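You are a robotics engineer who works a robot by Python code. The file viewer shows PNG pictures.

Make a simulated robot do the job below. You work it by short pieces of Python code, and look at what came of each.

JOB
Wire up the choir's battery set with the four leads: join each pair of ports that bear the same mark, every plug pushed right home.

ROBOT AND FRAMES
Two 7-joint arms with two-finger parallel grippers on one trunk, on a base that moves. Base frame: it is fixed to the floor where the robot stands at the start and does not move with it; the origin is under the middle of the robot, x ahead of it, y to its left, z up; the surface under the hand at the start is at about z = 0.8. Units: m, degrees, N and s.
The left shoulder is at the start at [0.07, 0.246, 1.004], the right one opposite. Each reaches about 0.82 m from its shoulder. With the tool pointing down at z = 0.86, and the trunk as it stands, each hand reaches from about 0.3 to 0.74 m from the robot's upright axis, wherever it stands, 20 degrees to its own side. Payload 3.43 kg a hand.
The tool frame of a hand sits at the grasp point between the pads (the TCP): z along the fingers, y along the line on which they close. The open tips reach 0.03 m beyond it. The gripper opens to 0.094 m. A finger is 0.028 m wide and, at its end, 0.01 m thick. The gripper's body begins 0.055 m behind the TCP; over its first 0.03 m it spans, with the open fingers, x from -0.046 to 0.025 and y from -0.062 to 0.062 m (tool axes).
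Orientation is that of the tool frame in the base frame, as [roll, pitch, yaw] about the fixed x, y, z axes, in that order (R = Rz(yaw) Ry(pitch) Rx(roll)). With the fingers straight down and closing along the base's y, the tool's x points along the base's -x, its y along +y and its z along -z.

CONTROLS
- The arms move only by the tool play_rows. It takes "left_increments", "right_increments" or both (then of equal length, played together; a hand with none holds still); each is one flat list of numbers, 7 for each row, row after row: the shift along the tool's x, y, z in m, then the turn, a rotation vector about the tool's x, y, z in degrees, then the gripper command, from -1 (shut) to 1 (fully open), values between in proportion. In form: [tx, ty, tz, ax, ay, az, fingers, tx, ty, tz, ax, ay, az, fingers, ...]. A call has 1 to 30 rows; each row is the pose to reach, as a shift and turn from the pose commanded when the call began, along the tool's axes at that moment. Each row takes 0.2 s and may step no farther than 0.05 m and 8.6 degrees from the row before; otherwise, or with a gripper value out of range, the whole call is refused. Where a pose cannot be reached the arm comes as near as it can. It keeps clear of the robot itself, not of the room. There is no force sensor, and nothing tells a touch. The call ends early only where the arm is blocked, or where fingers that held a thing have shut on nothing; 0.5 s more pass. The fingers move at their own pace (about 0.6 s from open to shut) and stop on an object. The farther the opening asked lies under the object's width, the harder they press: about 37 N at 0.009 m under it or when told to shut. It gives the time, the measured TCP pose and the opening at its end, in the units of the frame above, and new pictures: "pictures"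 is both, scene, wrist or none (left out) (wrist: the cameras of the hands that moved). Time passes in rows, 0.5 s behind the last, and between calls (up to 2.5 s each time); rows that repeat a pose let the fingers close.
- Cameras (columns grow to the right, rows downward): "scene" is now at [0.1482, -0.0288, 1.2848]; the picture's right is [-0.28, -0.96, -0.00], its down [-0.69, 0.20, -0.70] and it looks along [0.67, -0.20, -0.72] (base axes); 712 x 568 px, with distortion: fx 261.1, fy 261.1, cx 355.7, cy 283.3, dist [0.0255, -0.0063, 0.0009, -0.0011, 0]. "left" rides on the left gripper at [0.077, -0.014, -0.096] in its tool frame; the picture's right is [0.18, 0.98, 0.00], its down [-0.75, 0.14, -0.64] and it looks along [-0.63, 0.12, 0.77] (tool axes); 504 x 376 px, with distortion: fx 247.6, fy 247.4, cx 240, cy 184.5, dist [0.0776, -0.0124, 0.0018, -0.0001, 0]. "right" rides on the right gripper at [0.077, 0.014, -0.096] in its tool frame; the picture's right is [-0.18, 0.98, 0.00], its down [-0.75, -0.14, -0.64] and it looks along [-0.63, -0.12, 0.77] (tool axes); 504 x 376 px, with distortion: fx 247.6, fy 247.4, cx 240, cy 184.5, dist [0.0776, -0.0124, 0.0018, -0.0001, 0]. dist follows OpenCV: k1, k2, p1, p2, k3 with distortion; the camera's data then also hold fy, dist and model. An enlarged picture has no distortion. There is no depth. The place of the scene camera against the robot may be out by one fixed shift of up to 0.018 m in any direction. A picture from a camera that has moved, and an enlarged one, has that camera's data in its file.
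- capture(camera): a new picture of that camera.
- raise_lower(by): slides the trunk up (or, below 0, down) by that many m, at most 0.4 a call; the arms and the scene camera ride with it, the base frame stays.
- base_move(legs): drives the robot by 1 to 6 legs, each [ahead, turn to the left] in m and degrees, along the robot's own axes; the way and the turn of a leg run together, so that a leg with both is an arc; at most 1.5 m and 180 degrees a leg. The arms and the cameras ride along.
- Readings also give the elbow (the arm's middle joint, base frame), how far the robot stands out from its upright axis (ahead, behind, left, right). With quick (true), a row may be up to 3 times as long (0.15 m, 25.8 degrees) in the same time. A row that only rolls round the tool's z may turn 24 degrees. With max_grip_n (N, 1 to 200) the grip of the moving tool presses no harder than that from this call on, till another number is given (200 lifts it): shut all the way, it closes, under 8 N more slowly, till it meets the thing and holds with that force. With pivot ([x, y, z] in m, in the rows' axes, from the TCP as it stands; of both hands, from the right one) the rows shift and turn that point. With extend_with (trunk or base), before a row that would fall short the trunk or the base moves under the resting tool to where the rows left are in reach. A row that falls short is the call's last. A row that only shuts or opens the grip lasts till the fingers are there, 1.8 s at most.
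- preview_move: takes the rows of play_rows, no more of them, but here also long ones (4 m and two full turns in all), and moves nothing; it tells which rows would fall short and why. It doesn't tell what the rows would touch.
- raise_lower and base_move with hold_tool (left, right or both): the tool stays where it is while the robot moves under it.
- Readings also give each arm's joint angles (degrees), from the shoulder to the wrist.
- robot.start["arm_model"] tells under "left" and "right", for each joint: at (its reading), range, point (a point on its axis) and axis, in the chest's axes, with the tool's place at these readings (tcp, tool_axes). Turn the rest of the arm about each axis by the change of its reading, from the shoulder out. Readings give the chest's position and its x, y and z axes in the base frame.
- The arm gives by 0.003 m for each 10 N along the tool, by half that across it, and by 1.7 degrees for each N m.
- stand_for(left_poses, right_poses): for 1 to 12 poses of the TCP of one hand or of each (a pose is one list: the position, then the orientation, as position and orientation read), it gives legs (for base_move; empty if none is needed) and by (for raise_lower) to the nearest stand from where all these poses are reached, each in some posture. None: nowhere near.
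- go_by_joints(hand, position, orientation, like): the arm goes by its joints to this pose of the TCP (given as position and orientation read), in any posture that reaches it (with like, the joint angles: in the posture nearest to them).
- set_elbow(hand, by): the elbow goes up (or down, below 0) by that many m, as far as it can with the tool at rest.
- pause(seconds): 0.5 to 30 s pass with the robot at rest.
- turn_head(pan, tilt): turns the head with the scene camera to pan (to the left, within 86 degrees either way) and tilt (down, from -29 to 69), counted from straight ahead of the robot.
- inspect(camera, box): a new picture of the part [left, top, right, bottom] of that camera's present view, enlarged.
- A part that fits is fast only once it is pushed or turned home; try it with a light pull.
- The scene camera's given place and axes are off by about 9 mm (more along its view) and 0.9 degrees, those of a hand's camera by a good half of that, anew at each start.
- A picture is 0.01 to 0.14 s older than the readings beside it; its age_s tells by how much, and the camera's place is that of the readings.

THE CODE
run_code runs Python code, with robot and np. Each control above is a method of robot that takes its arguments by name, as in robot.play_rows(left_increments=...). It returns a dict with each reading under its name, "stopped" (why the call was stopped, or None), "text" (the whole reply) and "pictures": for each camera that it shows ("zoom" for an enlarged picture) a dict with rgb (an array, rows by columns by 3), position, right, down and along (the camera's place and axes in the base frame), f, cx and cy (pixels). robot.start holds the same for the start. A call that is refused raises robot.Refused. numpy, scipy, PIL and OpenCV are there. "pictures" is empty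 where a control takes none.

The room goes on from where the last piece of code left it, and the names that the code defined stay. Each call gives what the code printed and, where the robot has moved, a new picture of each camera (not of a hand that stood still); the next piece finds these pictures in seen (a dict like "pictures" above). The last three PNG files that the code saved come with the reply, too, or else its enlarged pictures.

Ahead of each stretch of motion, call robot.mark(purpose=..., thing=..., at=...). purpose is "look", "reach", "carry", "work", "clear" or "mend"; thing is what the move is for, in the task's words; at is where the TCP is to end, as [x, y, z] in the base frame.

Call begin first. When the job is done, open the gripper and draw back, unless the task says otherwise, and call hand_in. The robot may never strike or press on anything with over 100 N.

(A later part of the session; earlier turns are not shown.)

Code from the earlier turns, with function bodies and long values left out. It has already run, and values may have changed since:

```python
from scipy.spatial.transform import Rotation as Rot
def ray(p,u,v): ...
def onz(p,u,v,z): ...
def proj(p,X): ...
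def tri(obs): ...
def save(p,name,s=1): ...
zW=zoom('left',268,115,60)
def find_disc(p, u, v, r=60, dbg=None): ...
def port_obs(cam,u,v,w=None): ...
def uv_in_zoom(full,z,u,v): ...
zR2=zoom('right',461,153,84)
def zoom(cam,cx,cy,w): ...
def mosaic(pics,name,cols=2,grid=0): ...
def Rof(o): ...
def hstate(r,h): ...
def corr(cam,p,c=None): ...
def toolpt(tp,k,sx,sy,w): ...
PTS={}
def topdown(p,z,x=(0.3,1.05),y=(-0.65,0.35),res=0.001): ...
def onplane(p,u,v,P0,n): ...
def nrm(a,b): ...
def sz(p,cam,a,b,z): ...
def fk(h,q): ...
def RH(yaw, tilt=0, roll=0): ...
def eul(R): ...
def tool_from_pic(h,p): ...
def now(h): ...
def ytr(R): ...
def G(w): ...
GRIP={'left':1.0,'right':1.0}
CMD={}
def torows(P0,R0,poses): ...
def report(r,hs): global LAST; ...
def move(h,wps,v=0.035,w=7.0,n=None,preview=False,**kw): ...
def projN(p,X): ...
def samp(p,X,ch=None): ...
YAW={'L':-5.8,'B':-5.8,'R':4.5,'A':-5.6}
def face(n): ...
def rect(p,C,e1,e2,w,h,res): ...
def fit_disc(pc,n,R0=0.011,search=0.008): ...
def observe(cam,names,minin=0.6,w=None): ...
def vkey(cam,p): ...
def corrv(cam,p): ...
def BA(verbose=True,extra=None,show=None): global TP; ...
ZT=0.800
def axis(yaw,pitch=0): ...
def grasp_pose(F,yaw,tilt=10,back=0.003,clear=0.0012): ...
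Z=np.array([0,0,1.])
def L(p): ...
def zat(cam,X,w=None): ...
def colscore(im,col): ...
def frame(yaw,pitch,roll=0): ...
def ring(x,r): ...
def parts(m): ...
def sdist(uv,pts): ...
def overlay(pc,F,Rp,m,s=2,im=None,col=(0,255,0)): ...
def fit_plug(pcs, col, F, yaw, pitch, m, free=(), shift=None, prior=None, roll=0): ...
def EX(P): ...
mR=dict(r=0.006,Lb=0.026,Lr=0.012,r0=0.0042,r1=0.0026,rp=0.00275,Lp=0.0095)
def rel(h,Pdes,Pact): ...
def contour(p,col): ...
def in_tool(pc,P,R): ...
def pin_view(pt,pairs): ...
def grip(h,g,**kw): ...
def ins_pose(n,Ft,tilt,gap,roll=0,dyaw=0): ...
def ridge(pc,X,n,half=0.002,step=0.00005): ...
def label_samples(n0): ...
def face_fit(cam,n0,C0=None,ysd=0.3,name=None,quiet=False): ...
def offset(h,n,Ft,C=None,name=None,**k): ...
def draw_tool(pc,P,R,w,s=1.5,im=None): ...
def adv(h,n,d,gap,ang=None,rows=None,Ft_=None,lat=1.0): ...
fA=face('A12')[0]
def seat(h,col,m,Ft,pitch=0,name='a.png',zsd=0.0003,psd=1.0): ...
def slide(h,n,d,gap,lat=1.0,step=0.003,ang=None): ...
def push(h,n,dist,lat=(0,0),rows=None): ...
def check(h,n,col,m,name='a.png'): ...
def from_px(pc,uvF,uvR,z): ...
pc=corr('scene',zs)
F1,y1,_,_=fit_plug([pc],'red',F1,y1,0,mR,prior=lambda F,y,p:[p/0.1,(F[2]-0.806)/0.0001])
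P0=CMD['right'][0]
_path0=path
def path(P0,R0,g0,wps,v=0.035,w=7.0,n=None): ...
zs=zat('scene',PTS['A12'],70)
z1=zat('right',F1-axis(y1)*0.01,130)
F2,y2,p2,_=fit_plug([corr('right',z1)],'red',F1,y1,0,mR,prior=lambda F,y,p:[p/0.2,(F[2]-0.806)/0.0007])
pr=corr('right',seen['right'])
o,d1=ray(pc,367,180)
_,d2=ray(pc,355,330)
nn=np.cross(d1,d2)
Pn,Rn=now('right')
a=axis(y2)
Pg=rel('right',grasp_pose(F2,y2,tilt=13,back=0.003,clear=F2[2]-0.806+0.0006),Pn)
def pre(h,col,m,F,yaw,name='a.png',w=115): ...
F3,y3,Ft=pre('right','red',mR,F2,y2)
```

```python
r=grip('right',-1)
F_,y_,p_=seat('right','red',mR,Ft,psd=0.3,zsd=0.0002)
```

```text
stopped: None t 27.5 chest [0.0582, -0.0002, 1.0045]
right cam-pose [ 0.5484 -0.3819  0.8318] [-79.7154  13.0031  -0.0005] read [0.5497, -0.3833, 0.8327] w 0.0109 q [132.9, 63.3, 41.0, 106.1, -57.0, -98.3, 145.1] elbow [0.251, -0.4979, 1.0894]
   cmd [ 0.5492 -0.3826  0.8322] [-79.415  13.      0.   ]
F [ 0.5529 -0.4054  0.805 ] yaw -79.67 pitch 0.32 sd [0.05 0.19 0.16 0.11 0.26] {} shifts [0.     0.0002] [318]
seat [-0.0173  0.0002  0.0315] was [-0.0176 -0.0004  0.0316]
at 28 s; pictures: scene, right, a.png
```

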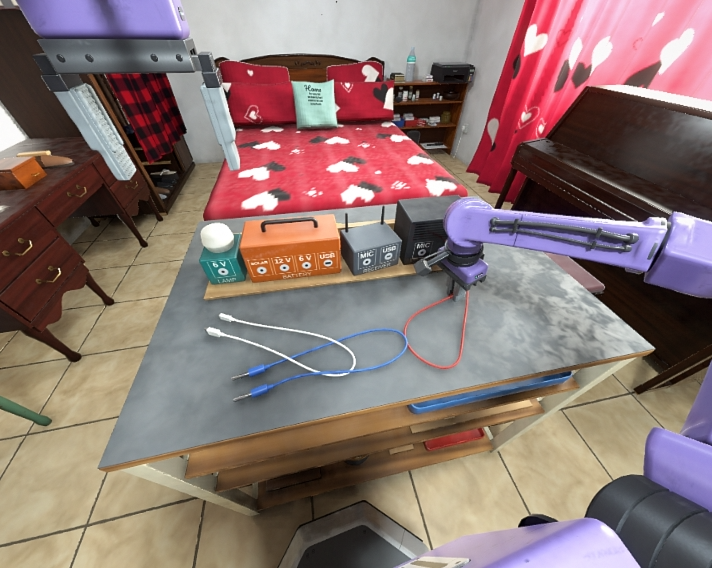

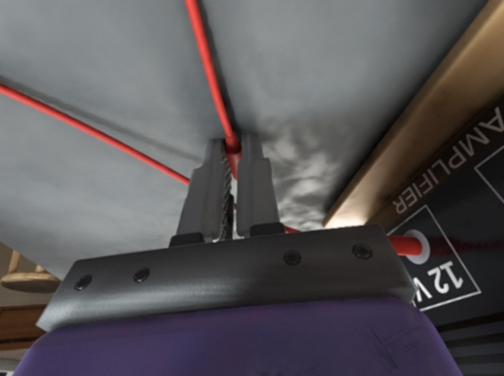

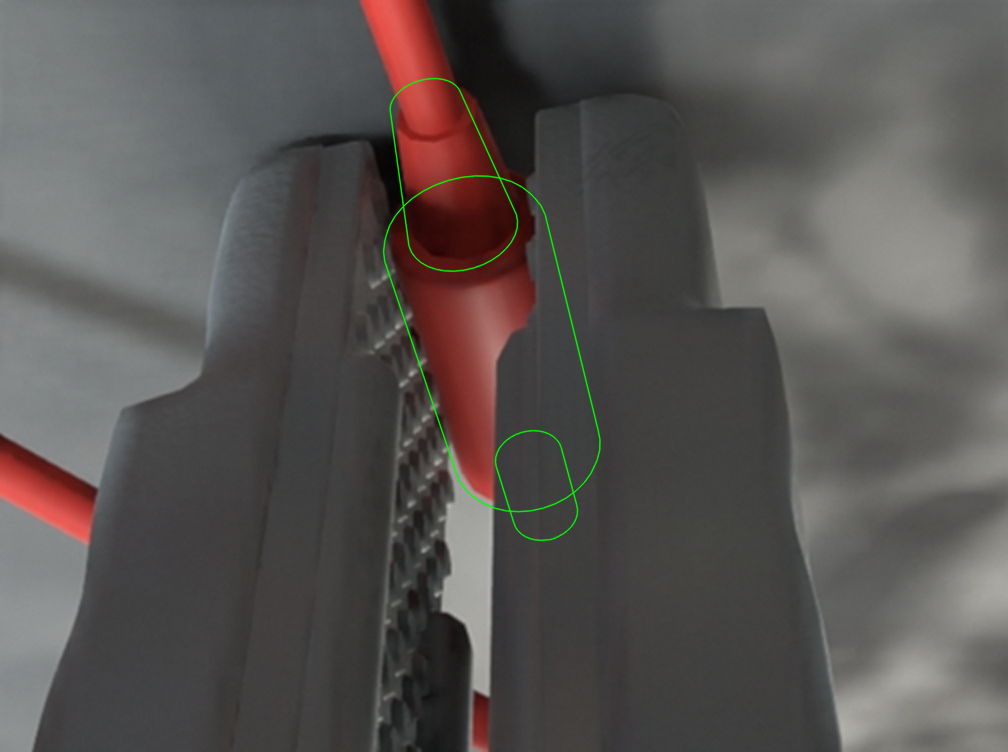

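```python
Ft=np.array([-0.0176,0.0002,0.0318])
def move2(wl,wr,v=0.035,w=7.0,preview=False,**kw):
    W={'left':wl,'right':wr}
    N=max(len(path(*CMD[h],GRIP[h],W[h],v,w)) for h in W)
    while True:
        ps={h:path(*CMD[h],GRIP[h],W[h],v,w,N) for h in W}
        if len(ps['left'])==len(ps['right']): break
        N=max(len(p) for p in ps.values())
    rows={h+'_increments':torows(*CMD[h],ps[h]) for h in W}
    if preview: print(N,'rows;',robot.preview_move(**rows)['text']); return
    r=robot.play_rows(**rows,**kw)
    for h in W: CMD[h]=ps[h][-1][:2]; GRIP[h]=ps[h][-1][2]
    report(r,list(W))
    if r['stopped']:
        print(r['text'])
        for h in W: CMD[h]=now(h)
    return r
def prev2(pl,pr):
    rows={}
    for h,pp in(('left',pl),('right',pr)):
        if pp: rows[h+'_increments']=torows(*CMD[h],[(np.array(p,float),RH(*a),g) for p,a,g in pp])
    print(robot.preview_move(**rows)['text'])
Pp=ins_pose('B12',Ft,13,0.0135)+[0.001,0,0]; fB=face('B12')[0]
WL=[(np.array([0.57,0.22,1.03]),(45,0,0),G(0.04))]
P0=CMD['right'][0]
WR=[(P0-axis(y2)*0.022+0.006*Z,(y2,13,0),-1),(np.array([0.56,-0.33,0.93]),(-55,13,0),-1),(np.array([0.60,-0.15,0.93]),(-22,13,0),-1),(Pp-fB*0.025+[0,-0.008,0.004],(-7,13,0),-1),(Pp,(-6.1,13,0),-1)]
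move2(WL,WR,preview=True)
def handover(Fh,yawh,rl=-45,tilt=13):
    a=axis(yawh); RL=RH(yawh,0,rl); RR=RH(yawh,tilt,rl+90)
    PL=Fh-RL@np.array([0.0138-0.005,0,0.0245]); PR=Fh-RR@np.array([-0.0138-0.008,0,0.028])
    return (PL,(yawh,0,rl)),(PR,(yawh,tilt,rl+90)),RR
hl,hr,RR=handover(np.array([0.56,0.02,0.95]),10)
prev2([WL[0],(*hl,-0.85),(*hl,-0.85),(*hl,-0.85)],[(np.array([0.55,-0.2,0.97]),(0,13,20),-0.4),(hr[0]-RR[:,2]*0.05,hr[1],-0.4),(*hr,-0.4),(*hr,-0.75)])
```

```text
18 rows; every row is in reach
every row is in reach
at 28 s; pictures: scene
```

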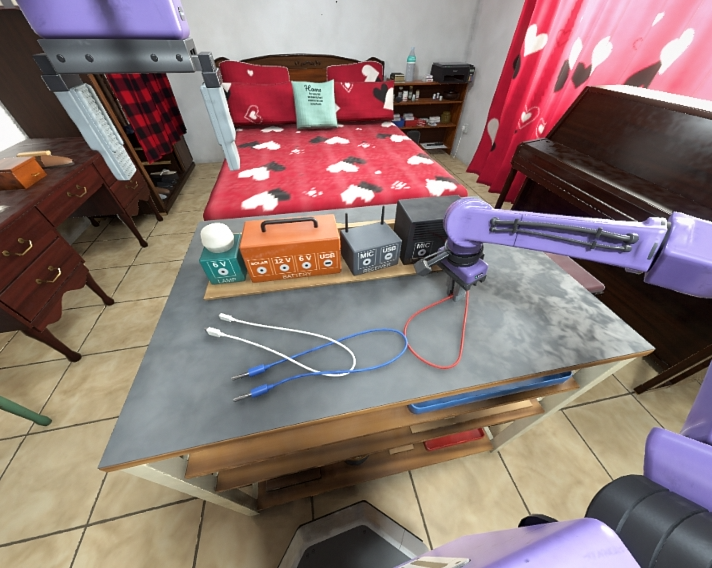

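```python
robot.mark(purpose='carry',thing='red lead, second plug to battery 12 V',at=L(Pp))
r=move2(WL,WR)
seat('right','red',mR,Ft)
d,Cw=offset('right','B12',Ft,name='b.png')
```

```text
stopped: None t 31.7 chest [0.0581, -0.0, 1.005]
left cam-pose [0.5707 0.2209 1.0287] [44.9127 -0.132   0.0972] read [0.5705, 0.2206, 1.0287] w 0.0399 q [161.2, 11.4, 14.9, 87.5, 11.9, -92.3, 86.9] elbow [0.2495, 0.2974, 1.2654]
   cmd [0.57 0.22 1.03] [45. -0.  0.]
right cam-pose [ 0.6726 -0.0051  0.8754] [-6.2787 12.8673  0.0119] read [0.6718, -0.0047, 0.8758] w 0.0109 q [108.7, 6.3, 70.1, 63.9, -49.4, -91.5, 88.3] elbow [0.4079, -0.2526, 1.09]
   cmd [ 0.6715 -0.0046  0.8765] [-6.1 13.   0. ]
F [ 0.6967 -0.0079  0.8483] yaw -6.40 pitch 0.51 sd [0.32 0.17 0.26 0.24 0.75] {} shifts [-0.  0.] [182]
seat [-0.0176 -0.0001  0.0318] was [-0.0176  0.0002  0.0318]
right B12 offset mm [ 0.9353 -0.4736 -0.0492] rot [-0.0082 -0.0947  0.0153] sd [0.03 0.01 0.03] inl 661 / 663 rms 0.053
port - plug front: fwd 12.41 right 0.10 up 1.08 mm hand [-6.2787 12.8673  0.0119] face yaw -6.06
at 32 s; pictures: scene, right, left, a.png, b.png
```

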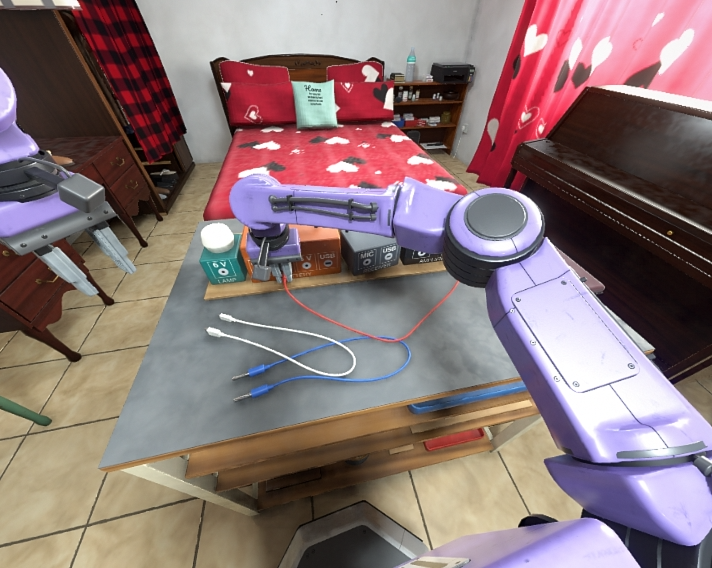

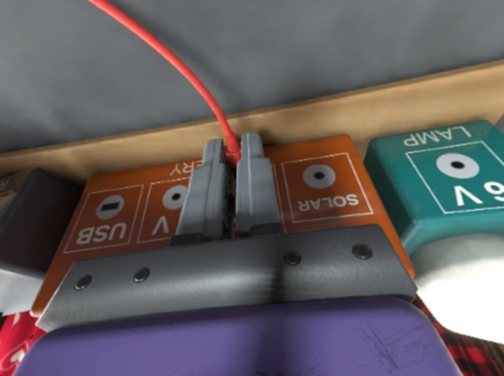

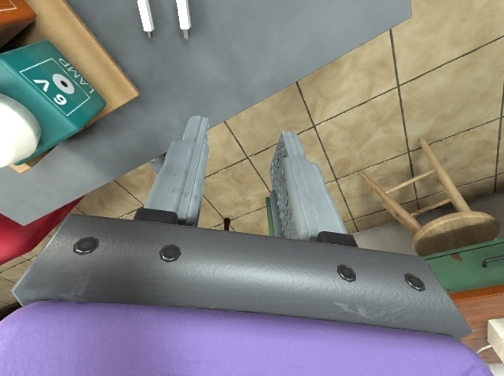

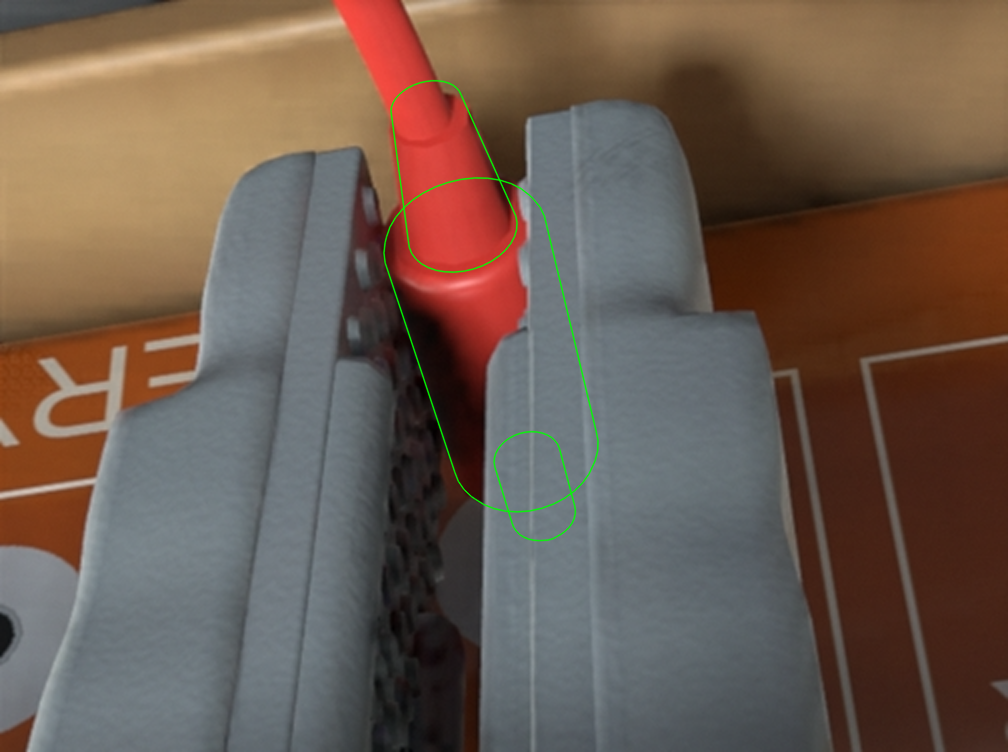

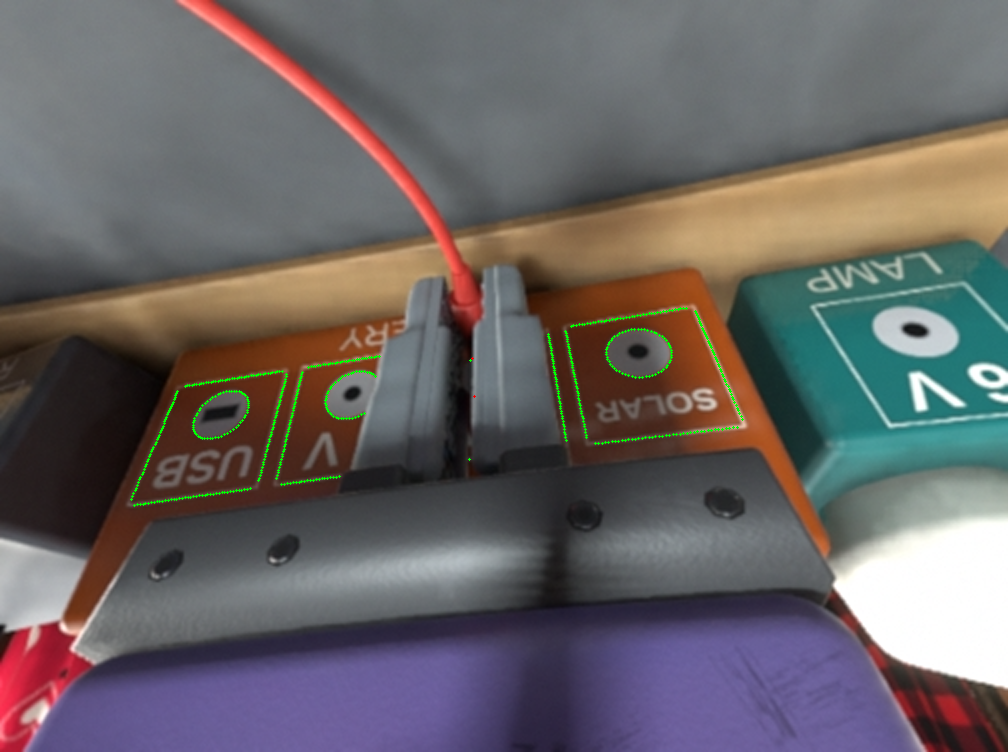

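```python
observe('right',['L6','Bs','Bu'])
CL,rotL=face_fit('right','L6',ysd=8); print(YAW['L']+rotL[2])
save(zat('right',PTS['Bu'],50),'b.png')
robot.mark(purpose='work',thing='push red plug home in battery 12 V',at=L(CMD['right'][0]+d))
r=slide('right','B12',d,0.004)
d,Cw=offset('right','B12',Ft)
if d@fB<0.0072 and np.linalg.norm(d-(d@fB)*fB)<0.0008:
    r=push('right','B12',0.0105,rows=4)
    d,Cw=offset('right','B12',Ft)
seat('right','red',mR,Ft); save(zoom('scene',380,345,130),'c.png')
```

```text
right L6 [-0.1096 -1.0787  0.7158] r 10.55 inl 1.00 
right Bs [-0.0649 -0.6096  0.7481] r 10.50 inl 1.00 
right Bu [0.041  0.3851 0.8004] r 10.50 inl 1.00 
right L6 offset mm [ 1.604   0.0236 -0.4507] rot [ 0.0616 -0.0511 -0.0879] sd [0.19 0.12 0.13] inl 193 / 194 rms 0.063
-5.887942800735063
stopped: None t 33.0 chest [0.0572, 0.0, 1.004]
right cam-pose [ 0.6793 -0.0049  0.8775] [-6.2493 12.6212  0.0153] read [0.6787, -0.0047, 0.8761] w 0.0109 q [108.2, 5.3, 70.1, 61.0, -48.6, -92.2, 86.8] elbow [0.4066, -0.2444, 1.0847]
   cmd [ 0.6799 -0.0056  0.8775] [-6.1 13.   0. ]
right B12 offset mm [1.1206 0.2109 0.61  ] rot [-0.023  -0.2141 -0.0231] sd [0.03 0.01 0.02] inl 687 / 689 rms 0.052
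port - plug front: fwd 6.01 right 0.31 up -0.25 mm hand [-6.2493 12.6212  0.0153] face yaw -6.10
stopped: None t 34.2 chest [0.056, 0.0002, 1.0043]
right cam-pose [ 0.6861 -0.0059  0.8787] [-6.2437 12.3228 -0.163 ] read [0.6852, -0.0057, 0.8768] w 0.0109 q [107.3, 3.7, 70.1, 57.2, -47.8, -93.0, 84.8] elbow [0.4098, -0.236, 1.0877]
   cmd [ 0.6903 -0.0067  0.8775] [-6.1 13.   0. ]
right B12 offset mm [ 1.0095 -0.0993  1.7517] rot [-0.0641 -0.2205 -0.0532] sd [0.03 0.01 0.02] inl 705 / 706 rms 0.052
port - plug front: fwd -0.77 right 0.28 up -0.22 mm hand [-6.2437 12.3228 -0.163 ] face yaw -6.13
F [ 0.7099 -0.0088  0.8514] yaw -6.34 pitch 0.58 sd [0.32 0.17 0.26 0.24 0.74] {} shifts [-0.  0.] [173]
seat [-0.0176 -0.0002  0.0318] was [-0.0176  0.0002  0.0318]
at 34 s; pictures: scene, right, b.png, a.png, c.png
```

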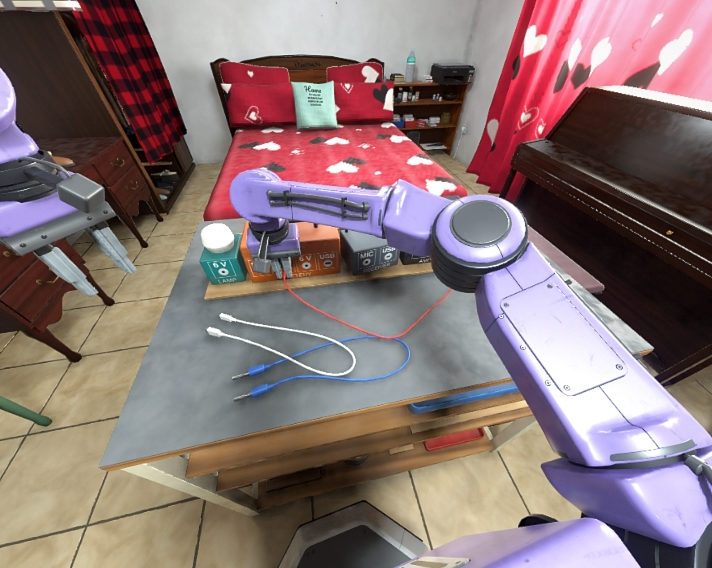

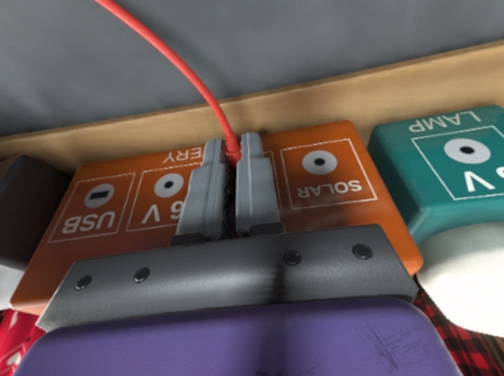

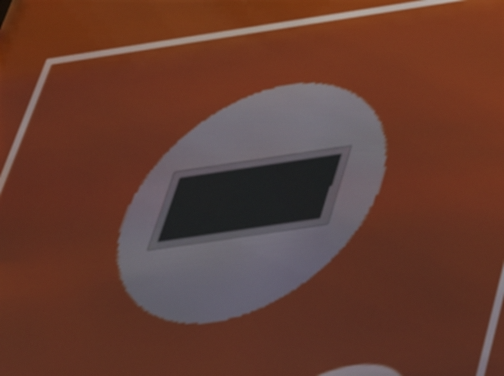

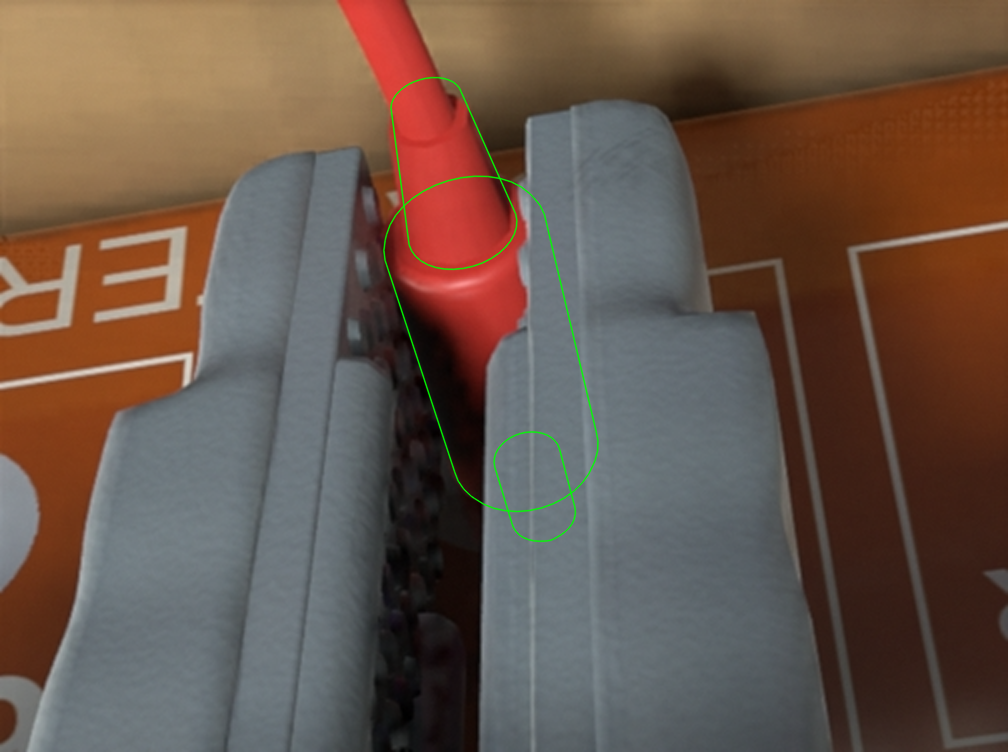

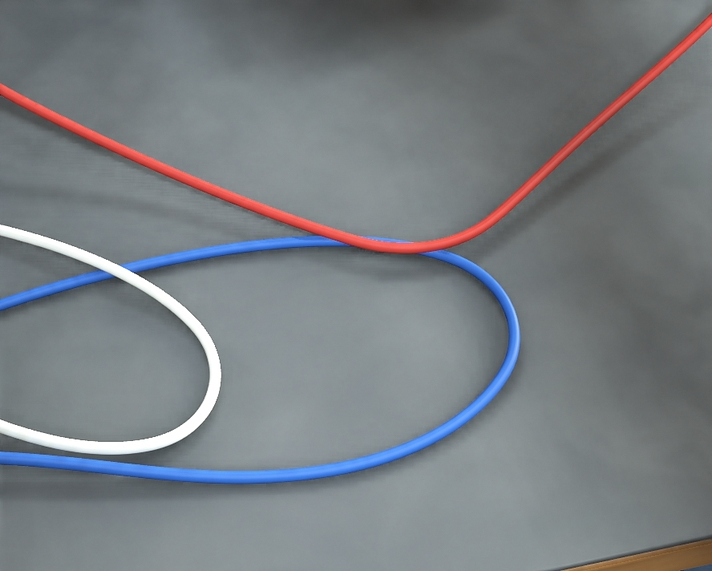

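```python
g0=d@fB
r=push('right','B12',-0.0078,rows=3)
d,Cw=offset('right','B12',Ft)
if d@fB-g0<0.0005:
    robot.mark(purpose='clear',thing='red plug in battery 12 V',at=L(CMD['right'][0]-fB*0.03+0.03*Z))
    r=grip('right',G(0.03))
    _cs0=colscore
    def colscore(im,col):
        if col=='red2':
            im=im.astype(np.float32); return np.minimum(im[...,0]-im[...,1]-25,(im[...,2]-im[...,1]+0.10*im[...,0])*5)
        return _cs0(im,col)
    z=check('right','B12','red2',mR); save(zat('scene',Cw,60),'b.png')
```

```text
stopped: None t 35.1 chest [0.0602, 0.001, 1.0045]
right cam-pose [ 0.6852 -0.0072  0.8776] [-6.3204 13.2378 -0.1356] read [0.6848, -0.0057, 0.8764] w 0.0109 q [108.2, 4.6, 69.6, 59.7, -48.8, -91.6, 85.9] elbow [0.4074, -0.2396, 1.0851]
   cmd [ 0.6826 -0.0059  0.8775] [-6.1 13.   0. ]
right B12 offset mm [ 0.4992 -1.4821  1.0168] rot [-0.0439 -0.3182 -0.1124] sd [0.03 0.01 0.02] inl 705 / 706 rms 0.055
port - plug front: fwd -0.80 right 0.28 up -0.18 mm hand [-6.3204 13.2378 -0.1356] face yaw -6.19
stopped: None t 35.7 chest [0.058, 0.0, 1.0047]
right cam-pose [ 0.6835 -0.0044  0.8769] [-6.2255 13.3227 -0.0173] read [0.6827, -0.0051, 0.8765] w 0.0298 q [108.3, 4.7, 69.5, 60.3, -48.9, -91.4, 86.2] elbow [0.4074, -0.2396, 1.0851]
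   cmd [ 0.6826 -0.0059  0.8775] [-6.1 13.   0. ]
right B12 offset mm [0.9017 0.6924 0.3391] rot [ 0.0608 -0.1954  0.029 ] sd [0.03 0.02 0.03] inl 603 / 603 rms 0.046
F [ 0.7096 -0.0077  0.85  ] yaw -5.95 pitch 1.56 sd [0.24 0.08 0.17 0.1  0.39] {} shifts [0.     0.0004] [363]
gap -0.58 right 0.07 up -0.18
at 36 s; pictures: scene, right, a.png, b.png
```

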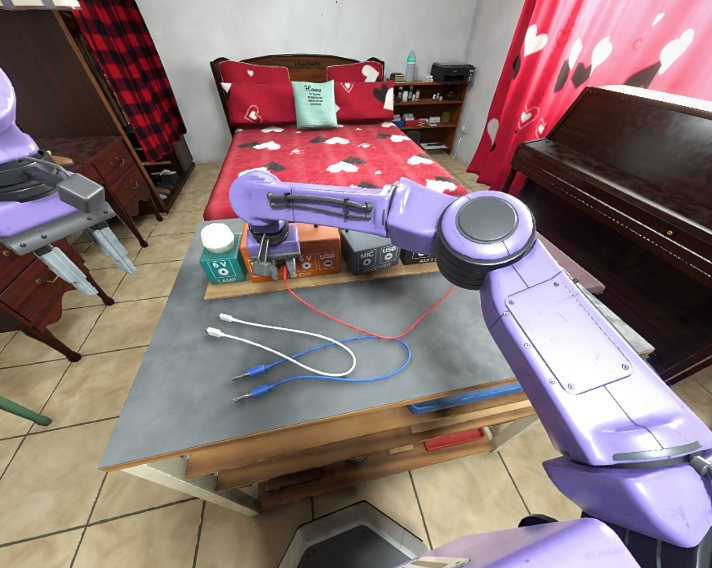

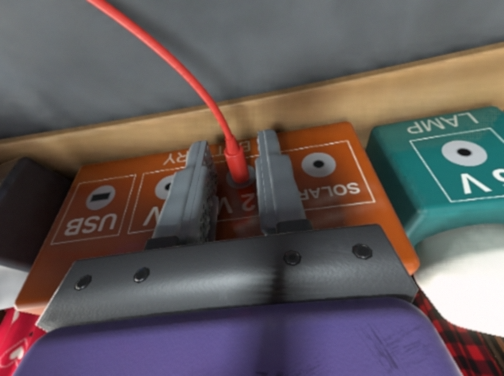

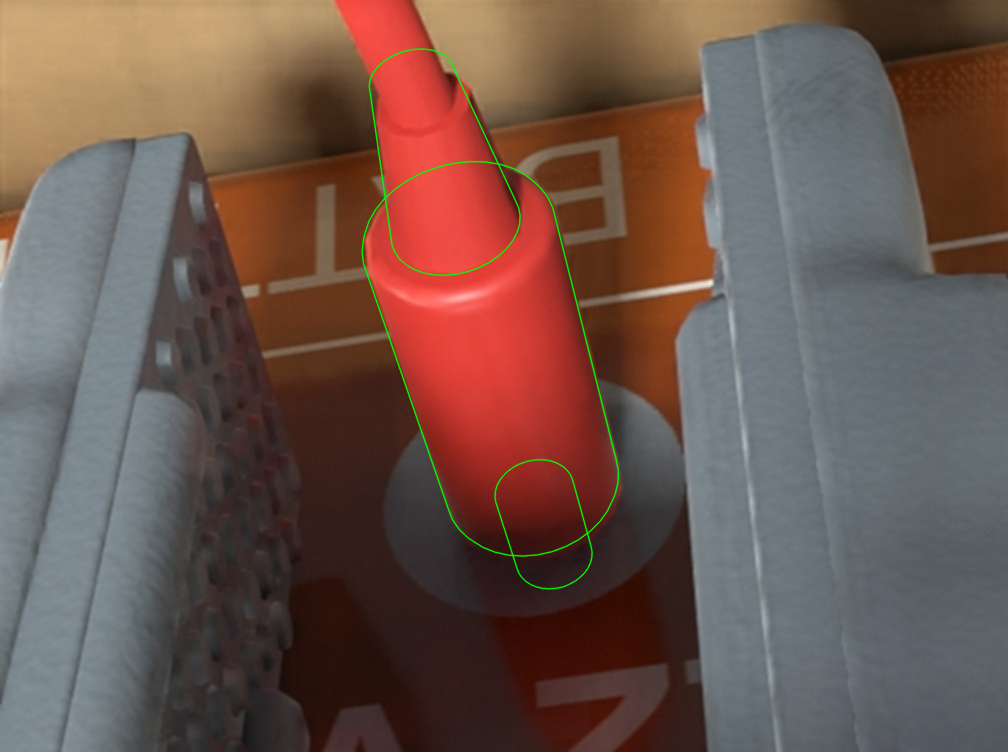

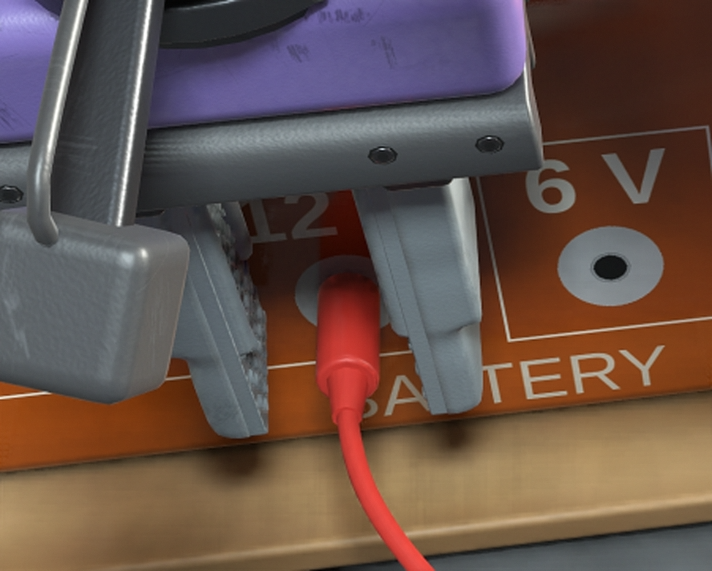

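```python
dC=PTS['wCt']-PTS['wCr']; yC=np.degrees(np.arctan2(dC[1],dC[0])); FC=PTS['wCt']-axis(yC)*0.007; FC[2]=0.806
PL=FC+axis(yC)*0.009; PL[2]=0.832
print(yC,FC)
P0=CMD['right'][0]
robot.mark(purpose='reach',thing='white lead, small plug',at=L(PL))
r=move2([(PL+0.035*Z,(yC,0,0),G(0.028))],[(P0-fB*0.008+0.025*Z,(-6.1,13,0),G(0.03)),(P0+[-0.06,-0.04,0.06],(5,15,0),G(0.03)),(np.array([0.47,-0.12,0.96]),(60,20,0),G(0.03))])
zL=zat('left',FC-axis(yC)*0.01,130); save(zL,'a.png',2)
sA=zat('scene',PTS['A12'],40); sB=zat('scene',PTS['B12'],40); mosaic([sA,sB],'b.png')
```

```text
57.901134026276345 [0.6354 0.1414 0.806 ]
stopped: None t 38.9 chest [0.0582, -0.0002, 1.0046]
left cam-pose [0.6397 0.1502 0.867 ] [57.9152 -0.1826  0.2347] read [0.6406, 0.15, 0.8657] w 0.0281 q [136.6, -0.8, 15.1, 77.4, 8.9, -71.7, 94.8] elbow [0.3484, 0.2329, 1.1951]
   cmd [0.6402 0.149  0.867 ] [57.9011 -0.      0.    ]
right cam-pose [ 0.4706 -0.1195  0.9604] [59.8131 20.1488  0.0941] read [0.4697, -0.121, 0.96] w 0.0298 q [115.1, 57.5, 88.2, 124.9, -42.8, -93.5, 37.2] elbow [0.2911, -0.4737, 1.0829]
   cmd [ 0.47 -0.12  0.96] [60. 20.  0.]
b.png cell 712 571
at 39 s; pictures: scene, right, left, a.png, b.png
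```

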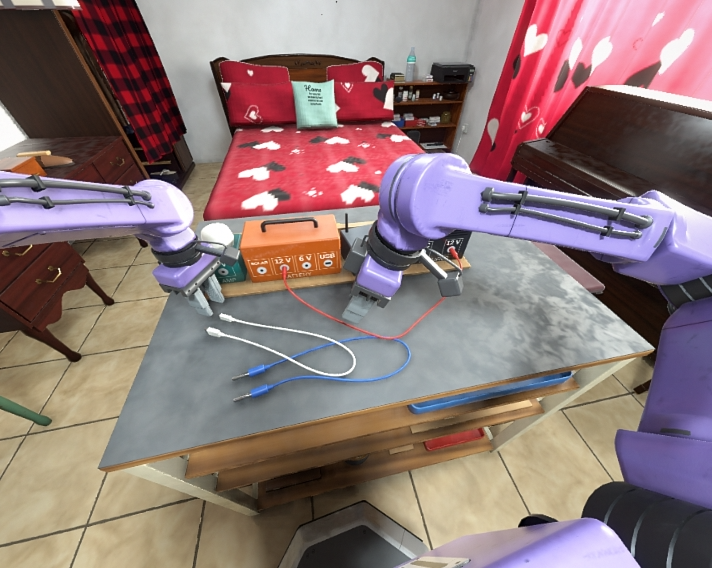

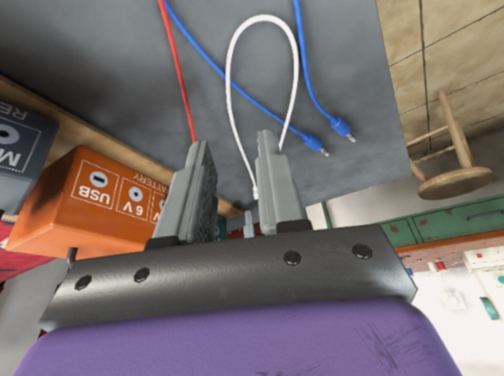

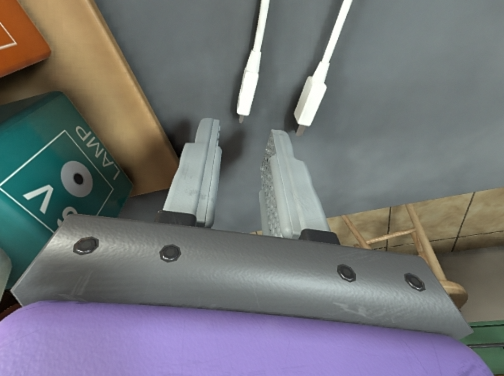

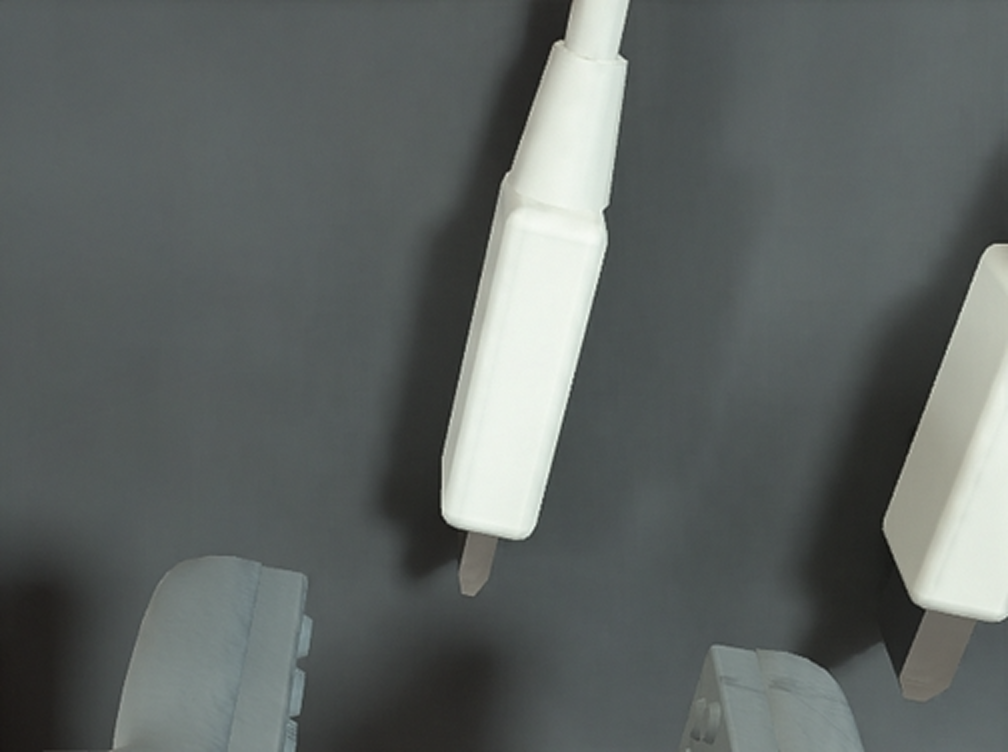

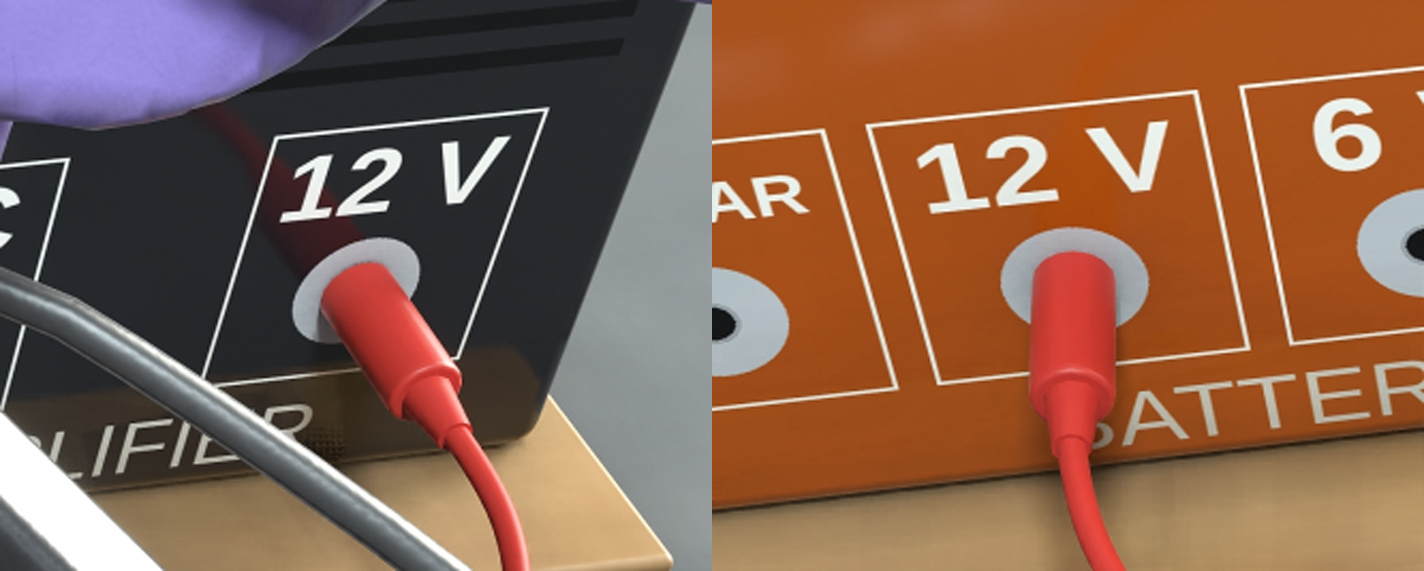

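```python
def check2(cam,n,col,m,w=None,roll=0):
    Cw,rot=face_fit(cam,n,quiet=True); f,e1,e2=face(n); z=zat(cam,Cw-f*0.012,w or (40 if cam=='scene' else 100)); pc=corr(cam,z)
    F,y,p,_=fit_plug([pc],col,Cw,YAW[n[0]],0,m,prior=lambda F,y,p:[p/2,(y-YAW[n[0]])/2,(F-Cw)[2]/0.0001,(F-Cw)@e1/0.0001],roll=roll)
    print('  ',cam,n,'gap %.2f right %.2f up %.2f'%tuple(1e3*np.array([f,e1,e2])@(Cw-F)))
    return overlay(pc,Cw,frame(YAW[n[0]],0,roll),m,s=1 if cam=='scene' else 1.4)
ims=[check2('scene','A12','red',mR),check2('scene','B12','red2',mR)]
mosaic(ims,'a.png')
_parts0=parts
def rbox(x0,x1,W,T,e):
    pts=[]
    for sx,x in((-1,x0),(1,x1)):
        for sy in(-1,1):
            for sz in(-1,1):
                c=np.array([x-sx*e,sy*(W/2-e),sz*(T/2-e)])
                for dd in((1,0,0),(0,1,0),(0,0,1),(.707,.707,0),(.707,0,.707),(0,.707,.707),(.577,.577,.577)): pts.append(c+e*np.array(dd)*[sx,sy,sz])
    return np.array(pts)
def parts(m):
    if 'W' not in m: return _parts0(m)
    rel_=np.vstack([ring(-m['Lb'],m['r0']),ring(-m['Lb']-m['Lr'],m['r1'])])
    sh=[(x,sy*(m['w']/2-c),sz*(m['t']/2-c)) for x,c in((0,0),(m['Lp']-m['c']*2,0),(m['Lp'],m['c'])) for sy in(-1,1) for sz in(-1,1)]
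    return [rbox(-m['Lb'],0,m['W'],m['T'],0.0012),rel_,np.array(sh)]
mC=dict(W=0.0125,T=0.007,Lb=0.025,Lr=0.012,r0=0.0036,r1=0.00245,w=0.0083,t=0.0025,Lp=0.007,c=0.0006)
mA=dict(W=0.016,T=0.008,Lb=0.026,Lr=0.012,r0=0.0036,r1=0.00245,w=0.012,t=0.0045,Lp=0.009,c=0.001)
_cs1=colscore
def colscore(im,col):
    if col=='white': return im.astype(np.float32).min(-1)-140
    return _cs1(im,col)
zs=zat('scene',FC-axis(yC)*0.01+[-0.017,0.01,0],50); zL2=zat('left',FC-axis(yC)*0.01+[-0.034,0.021,0],130)
ims=[]
FC,yC,pC,mC=fit_plug([corr('left',zL),corr('scene',zs),corrv('left',zW),corrv('right',zR2)],'white',FC,yC,0,mC,free=('W','T','Lb','r0'),shift=[1e-5,0.001,0.001,0.001],roll=90)
ims+=[overlay(corr('left',zL),FC,frame(yC,pC,90),mC,s=1.4),overlay(corr('scene',zs),FC,frame(yC,pC,90),mC,s=1)]
FA,yA,pA,mA=fit_plug([corr('left',zL2),corr('scene',zs),corrv('left',zW),corrv('right',zR2)],'white',FC+[-0.034,0.021,0.002],yC,0,mA,free=('W','T','Lb','r0'),shift=[1e-5,0.001,0.001,0.001],roll=90)
ims+=[overlay(corr('left',zL2),FA,frame(yA,pA,90),mA,s=1.4),overlay(corr('scene',zs),FA,frame(yA,pA,90),mA,s=1)]
mosaic(ims,'b.png')
```

```text
F [ 0.6649 -0.4325  0.8483] yaw -5.12 pitch 2.56 sd [0.11 0.08 0.08 0.27 0.31] {} shifts [ 0.0004 -0.0003] [337]
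   scene A12 gap -0.34 right -0.04 up -0.04
F [ 0.7094 -0.0083  0.849 ] yaw -6.51 pitch 1.47 sd [0.15 0.04 0.1  0.13 0.3 ] {} shifts [-0.     -0.0001] [297]
   scene B12 gap -0.74 right 0.00 up -0.01
a.png cell 712 571
F [0.6354 0.1421 0.8084] yaw 56.27 pitch -0.31 sd [0.08 0.21 0.53 0.06 0.17] {'W': np.float64(12.76), 'T': np.float64(7.98), 'Lb': np.float64(25.63), 'r0': np.float64(4.0)} shifts [-0.      0.0004  0.7557  0.7339 -0.3615 -0.4528 -1.854  -0.7158] [333, 361, 482, 323]
F [0.6009 0.1623 0.8092] yaw 56.46 pitch -0.08 sd [0.05 0.19 0.38 0.05 0.16] {'W': np.float64(15.78), 'T': np.float64(9.01), 'Lb': np.float64(25.61), 'r0': np.float64(3.93)} shifts [ 0.0001  0.0003  0.6738  0.2475 -0.4769 -0.2253 -1.5186 -0.2584] [253, 271, 264, 345]
b.png cell 712 571
at 39 s; pictures: a.png, b.png
```

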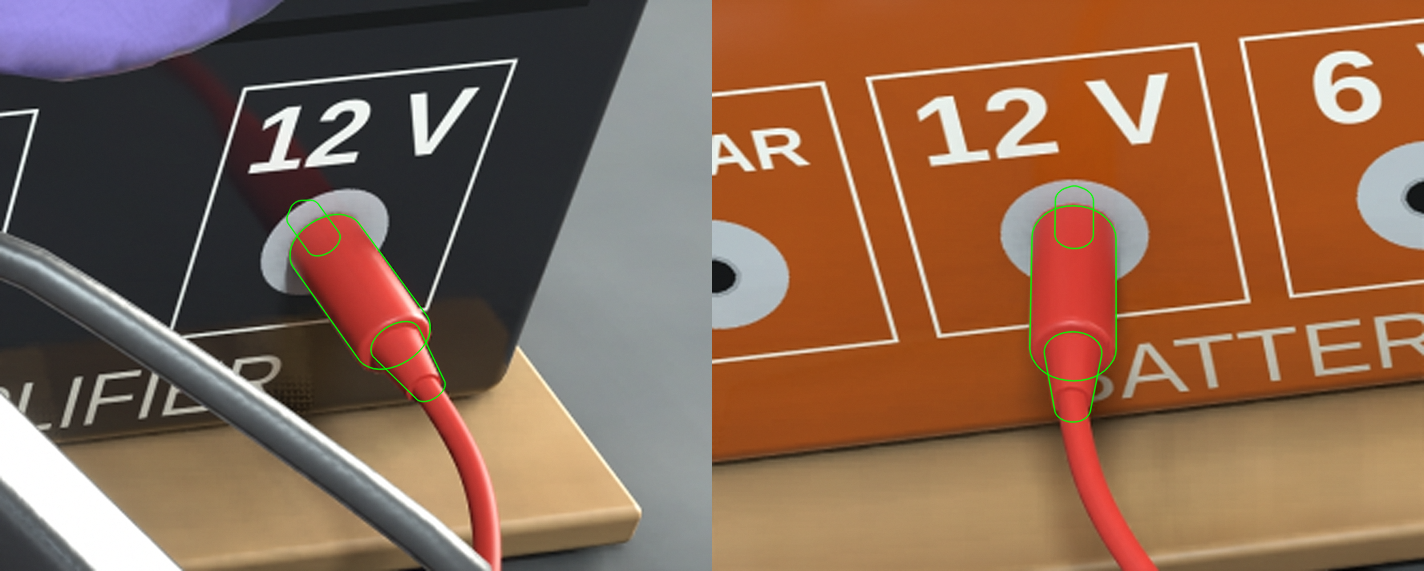

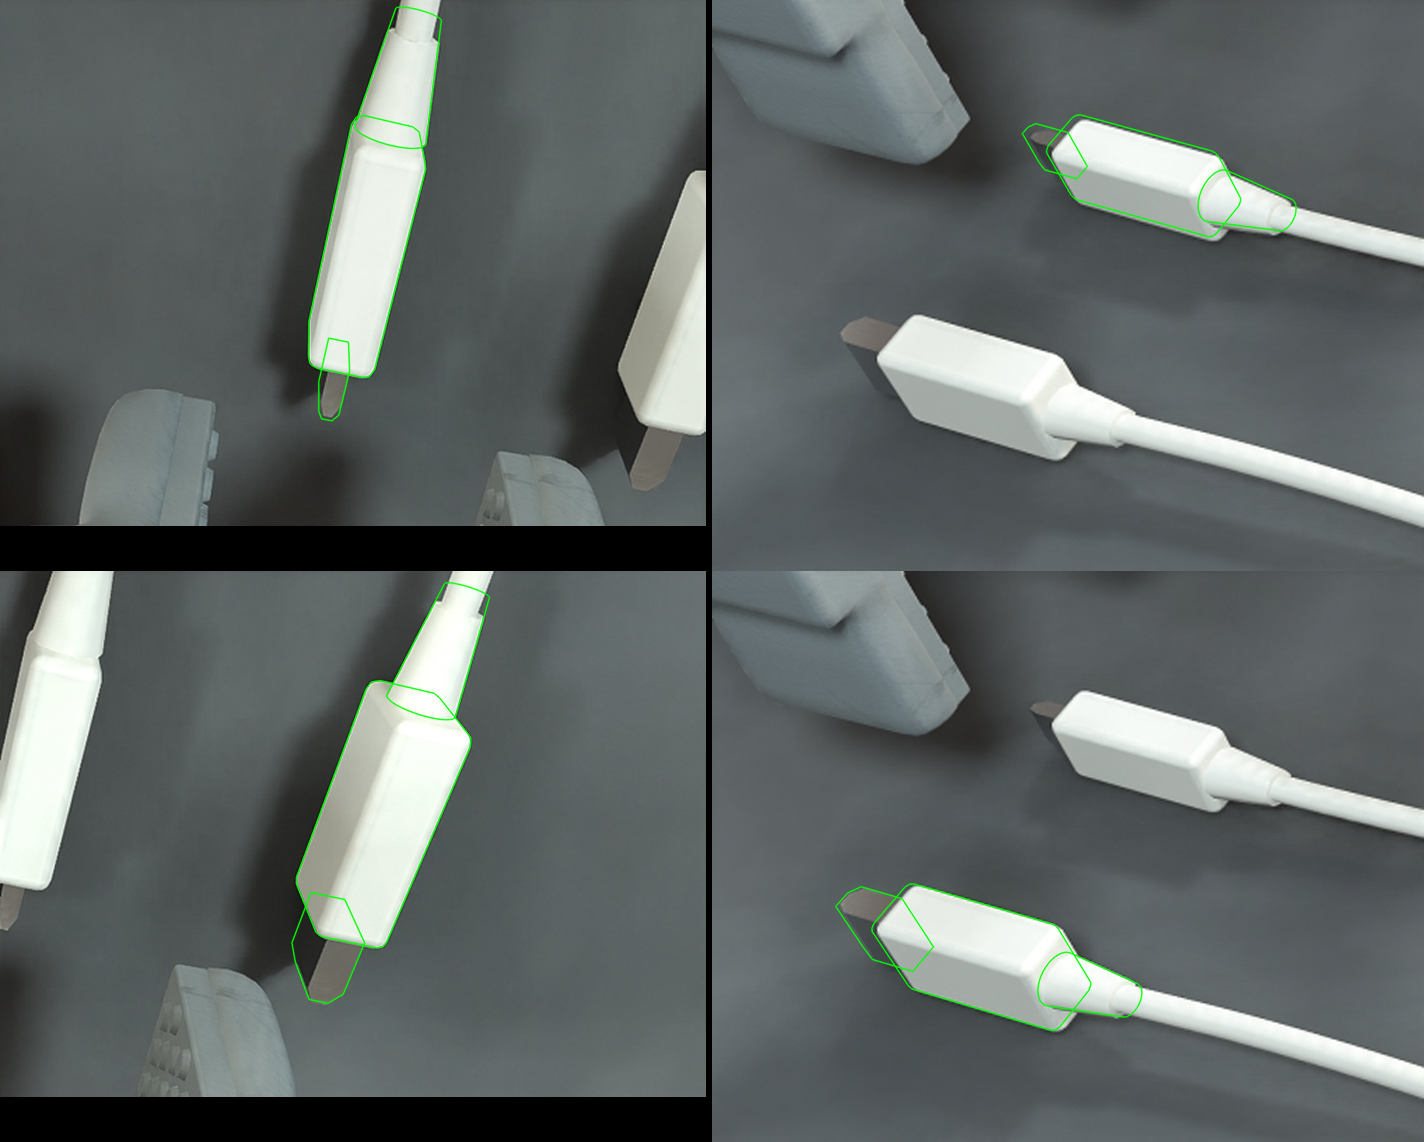

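```python
mC.update(W=0.013,T=0.008,Lb=0.026,r0=0.004,Lr=0.011,r1=0.0026); mA.update(W=0.016,T=0.009,Lb=0.026,r0=0.004,Lr=0.011,r1=0.0026); mR.update(Lr=0.011,r1=0.0026)
FC,yC,pC,_=fit_plug([corr('left',zL)],'white',FC,yC,0,mC,prior=lambda F,y,p:[p/0.1],roll=90)
Pn,Rn=now('left')
PL=FC-RH(yC)@np.array([0.0138-0.0052,0,0.0245]); print(PL)
r=move('left',[(rel('left',PL,Pn),(yC,0,0),G(0.02))],v=0.015)
Pn,Rn=now('left'); z=zat('left',FC-axis(yC)*0.012,150)
F3,y3,p3,_=fit_plug([corr('left',z)],'white',FC,yC,0,mC,prior=lambda F,y,p:[p/0.1],roll=90); print(Rn.T@(F3-Pn))
save(overlay(corr('left',z),F3,frame(y3,p3,90),mC),'a.png'); save(zat('scene',FC,50),'b.png')
```

```text
F [0.6356 0.1425 0.8074] yaw 56.16 pitch -0.00 sd [0.06 0.18 0.45 0.08 0.1 ] {} shifts [0. 0.] [333]
[0.6404 0.1497 0.8319]
stopped: None t 40.0 chest [0.0582, -0.0002, 1.0046]
left cam-pose [0.6401 0.1487 0.8308] [56.3681 -0.2941  0.2444] read [0.6396, 0.1478, 0.83] w 0.0199 q [133.2, -1.4, 14.6, 78.2, 6.9, -66.4, 91.8] elbow [0.3564, 0.2327, 1.1812]
   cmd [0.6409 0.1485 0.8319] [56.1615 -0.      0.    ]
F [0.6362 0.142  0.8066] yaw 56.27 pitch -0.00 sd [0.07 0.14 0.28 0.08 0.1 ] {} shifts [ 0. -0.] [312]
[ 0.0075 -0.0006  0.0242]
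at 40 s; pictures: scene, left, a.png, b.png
```

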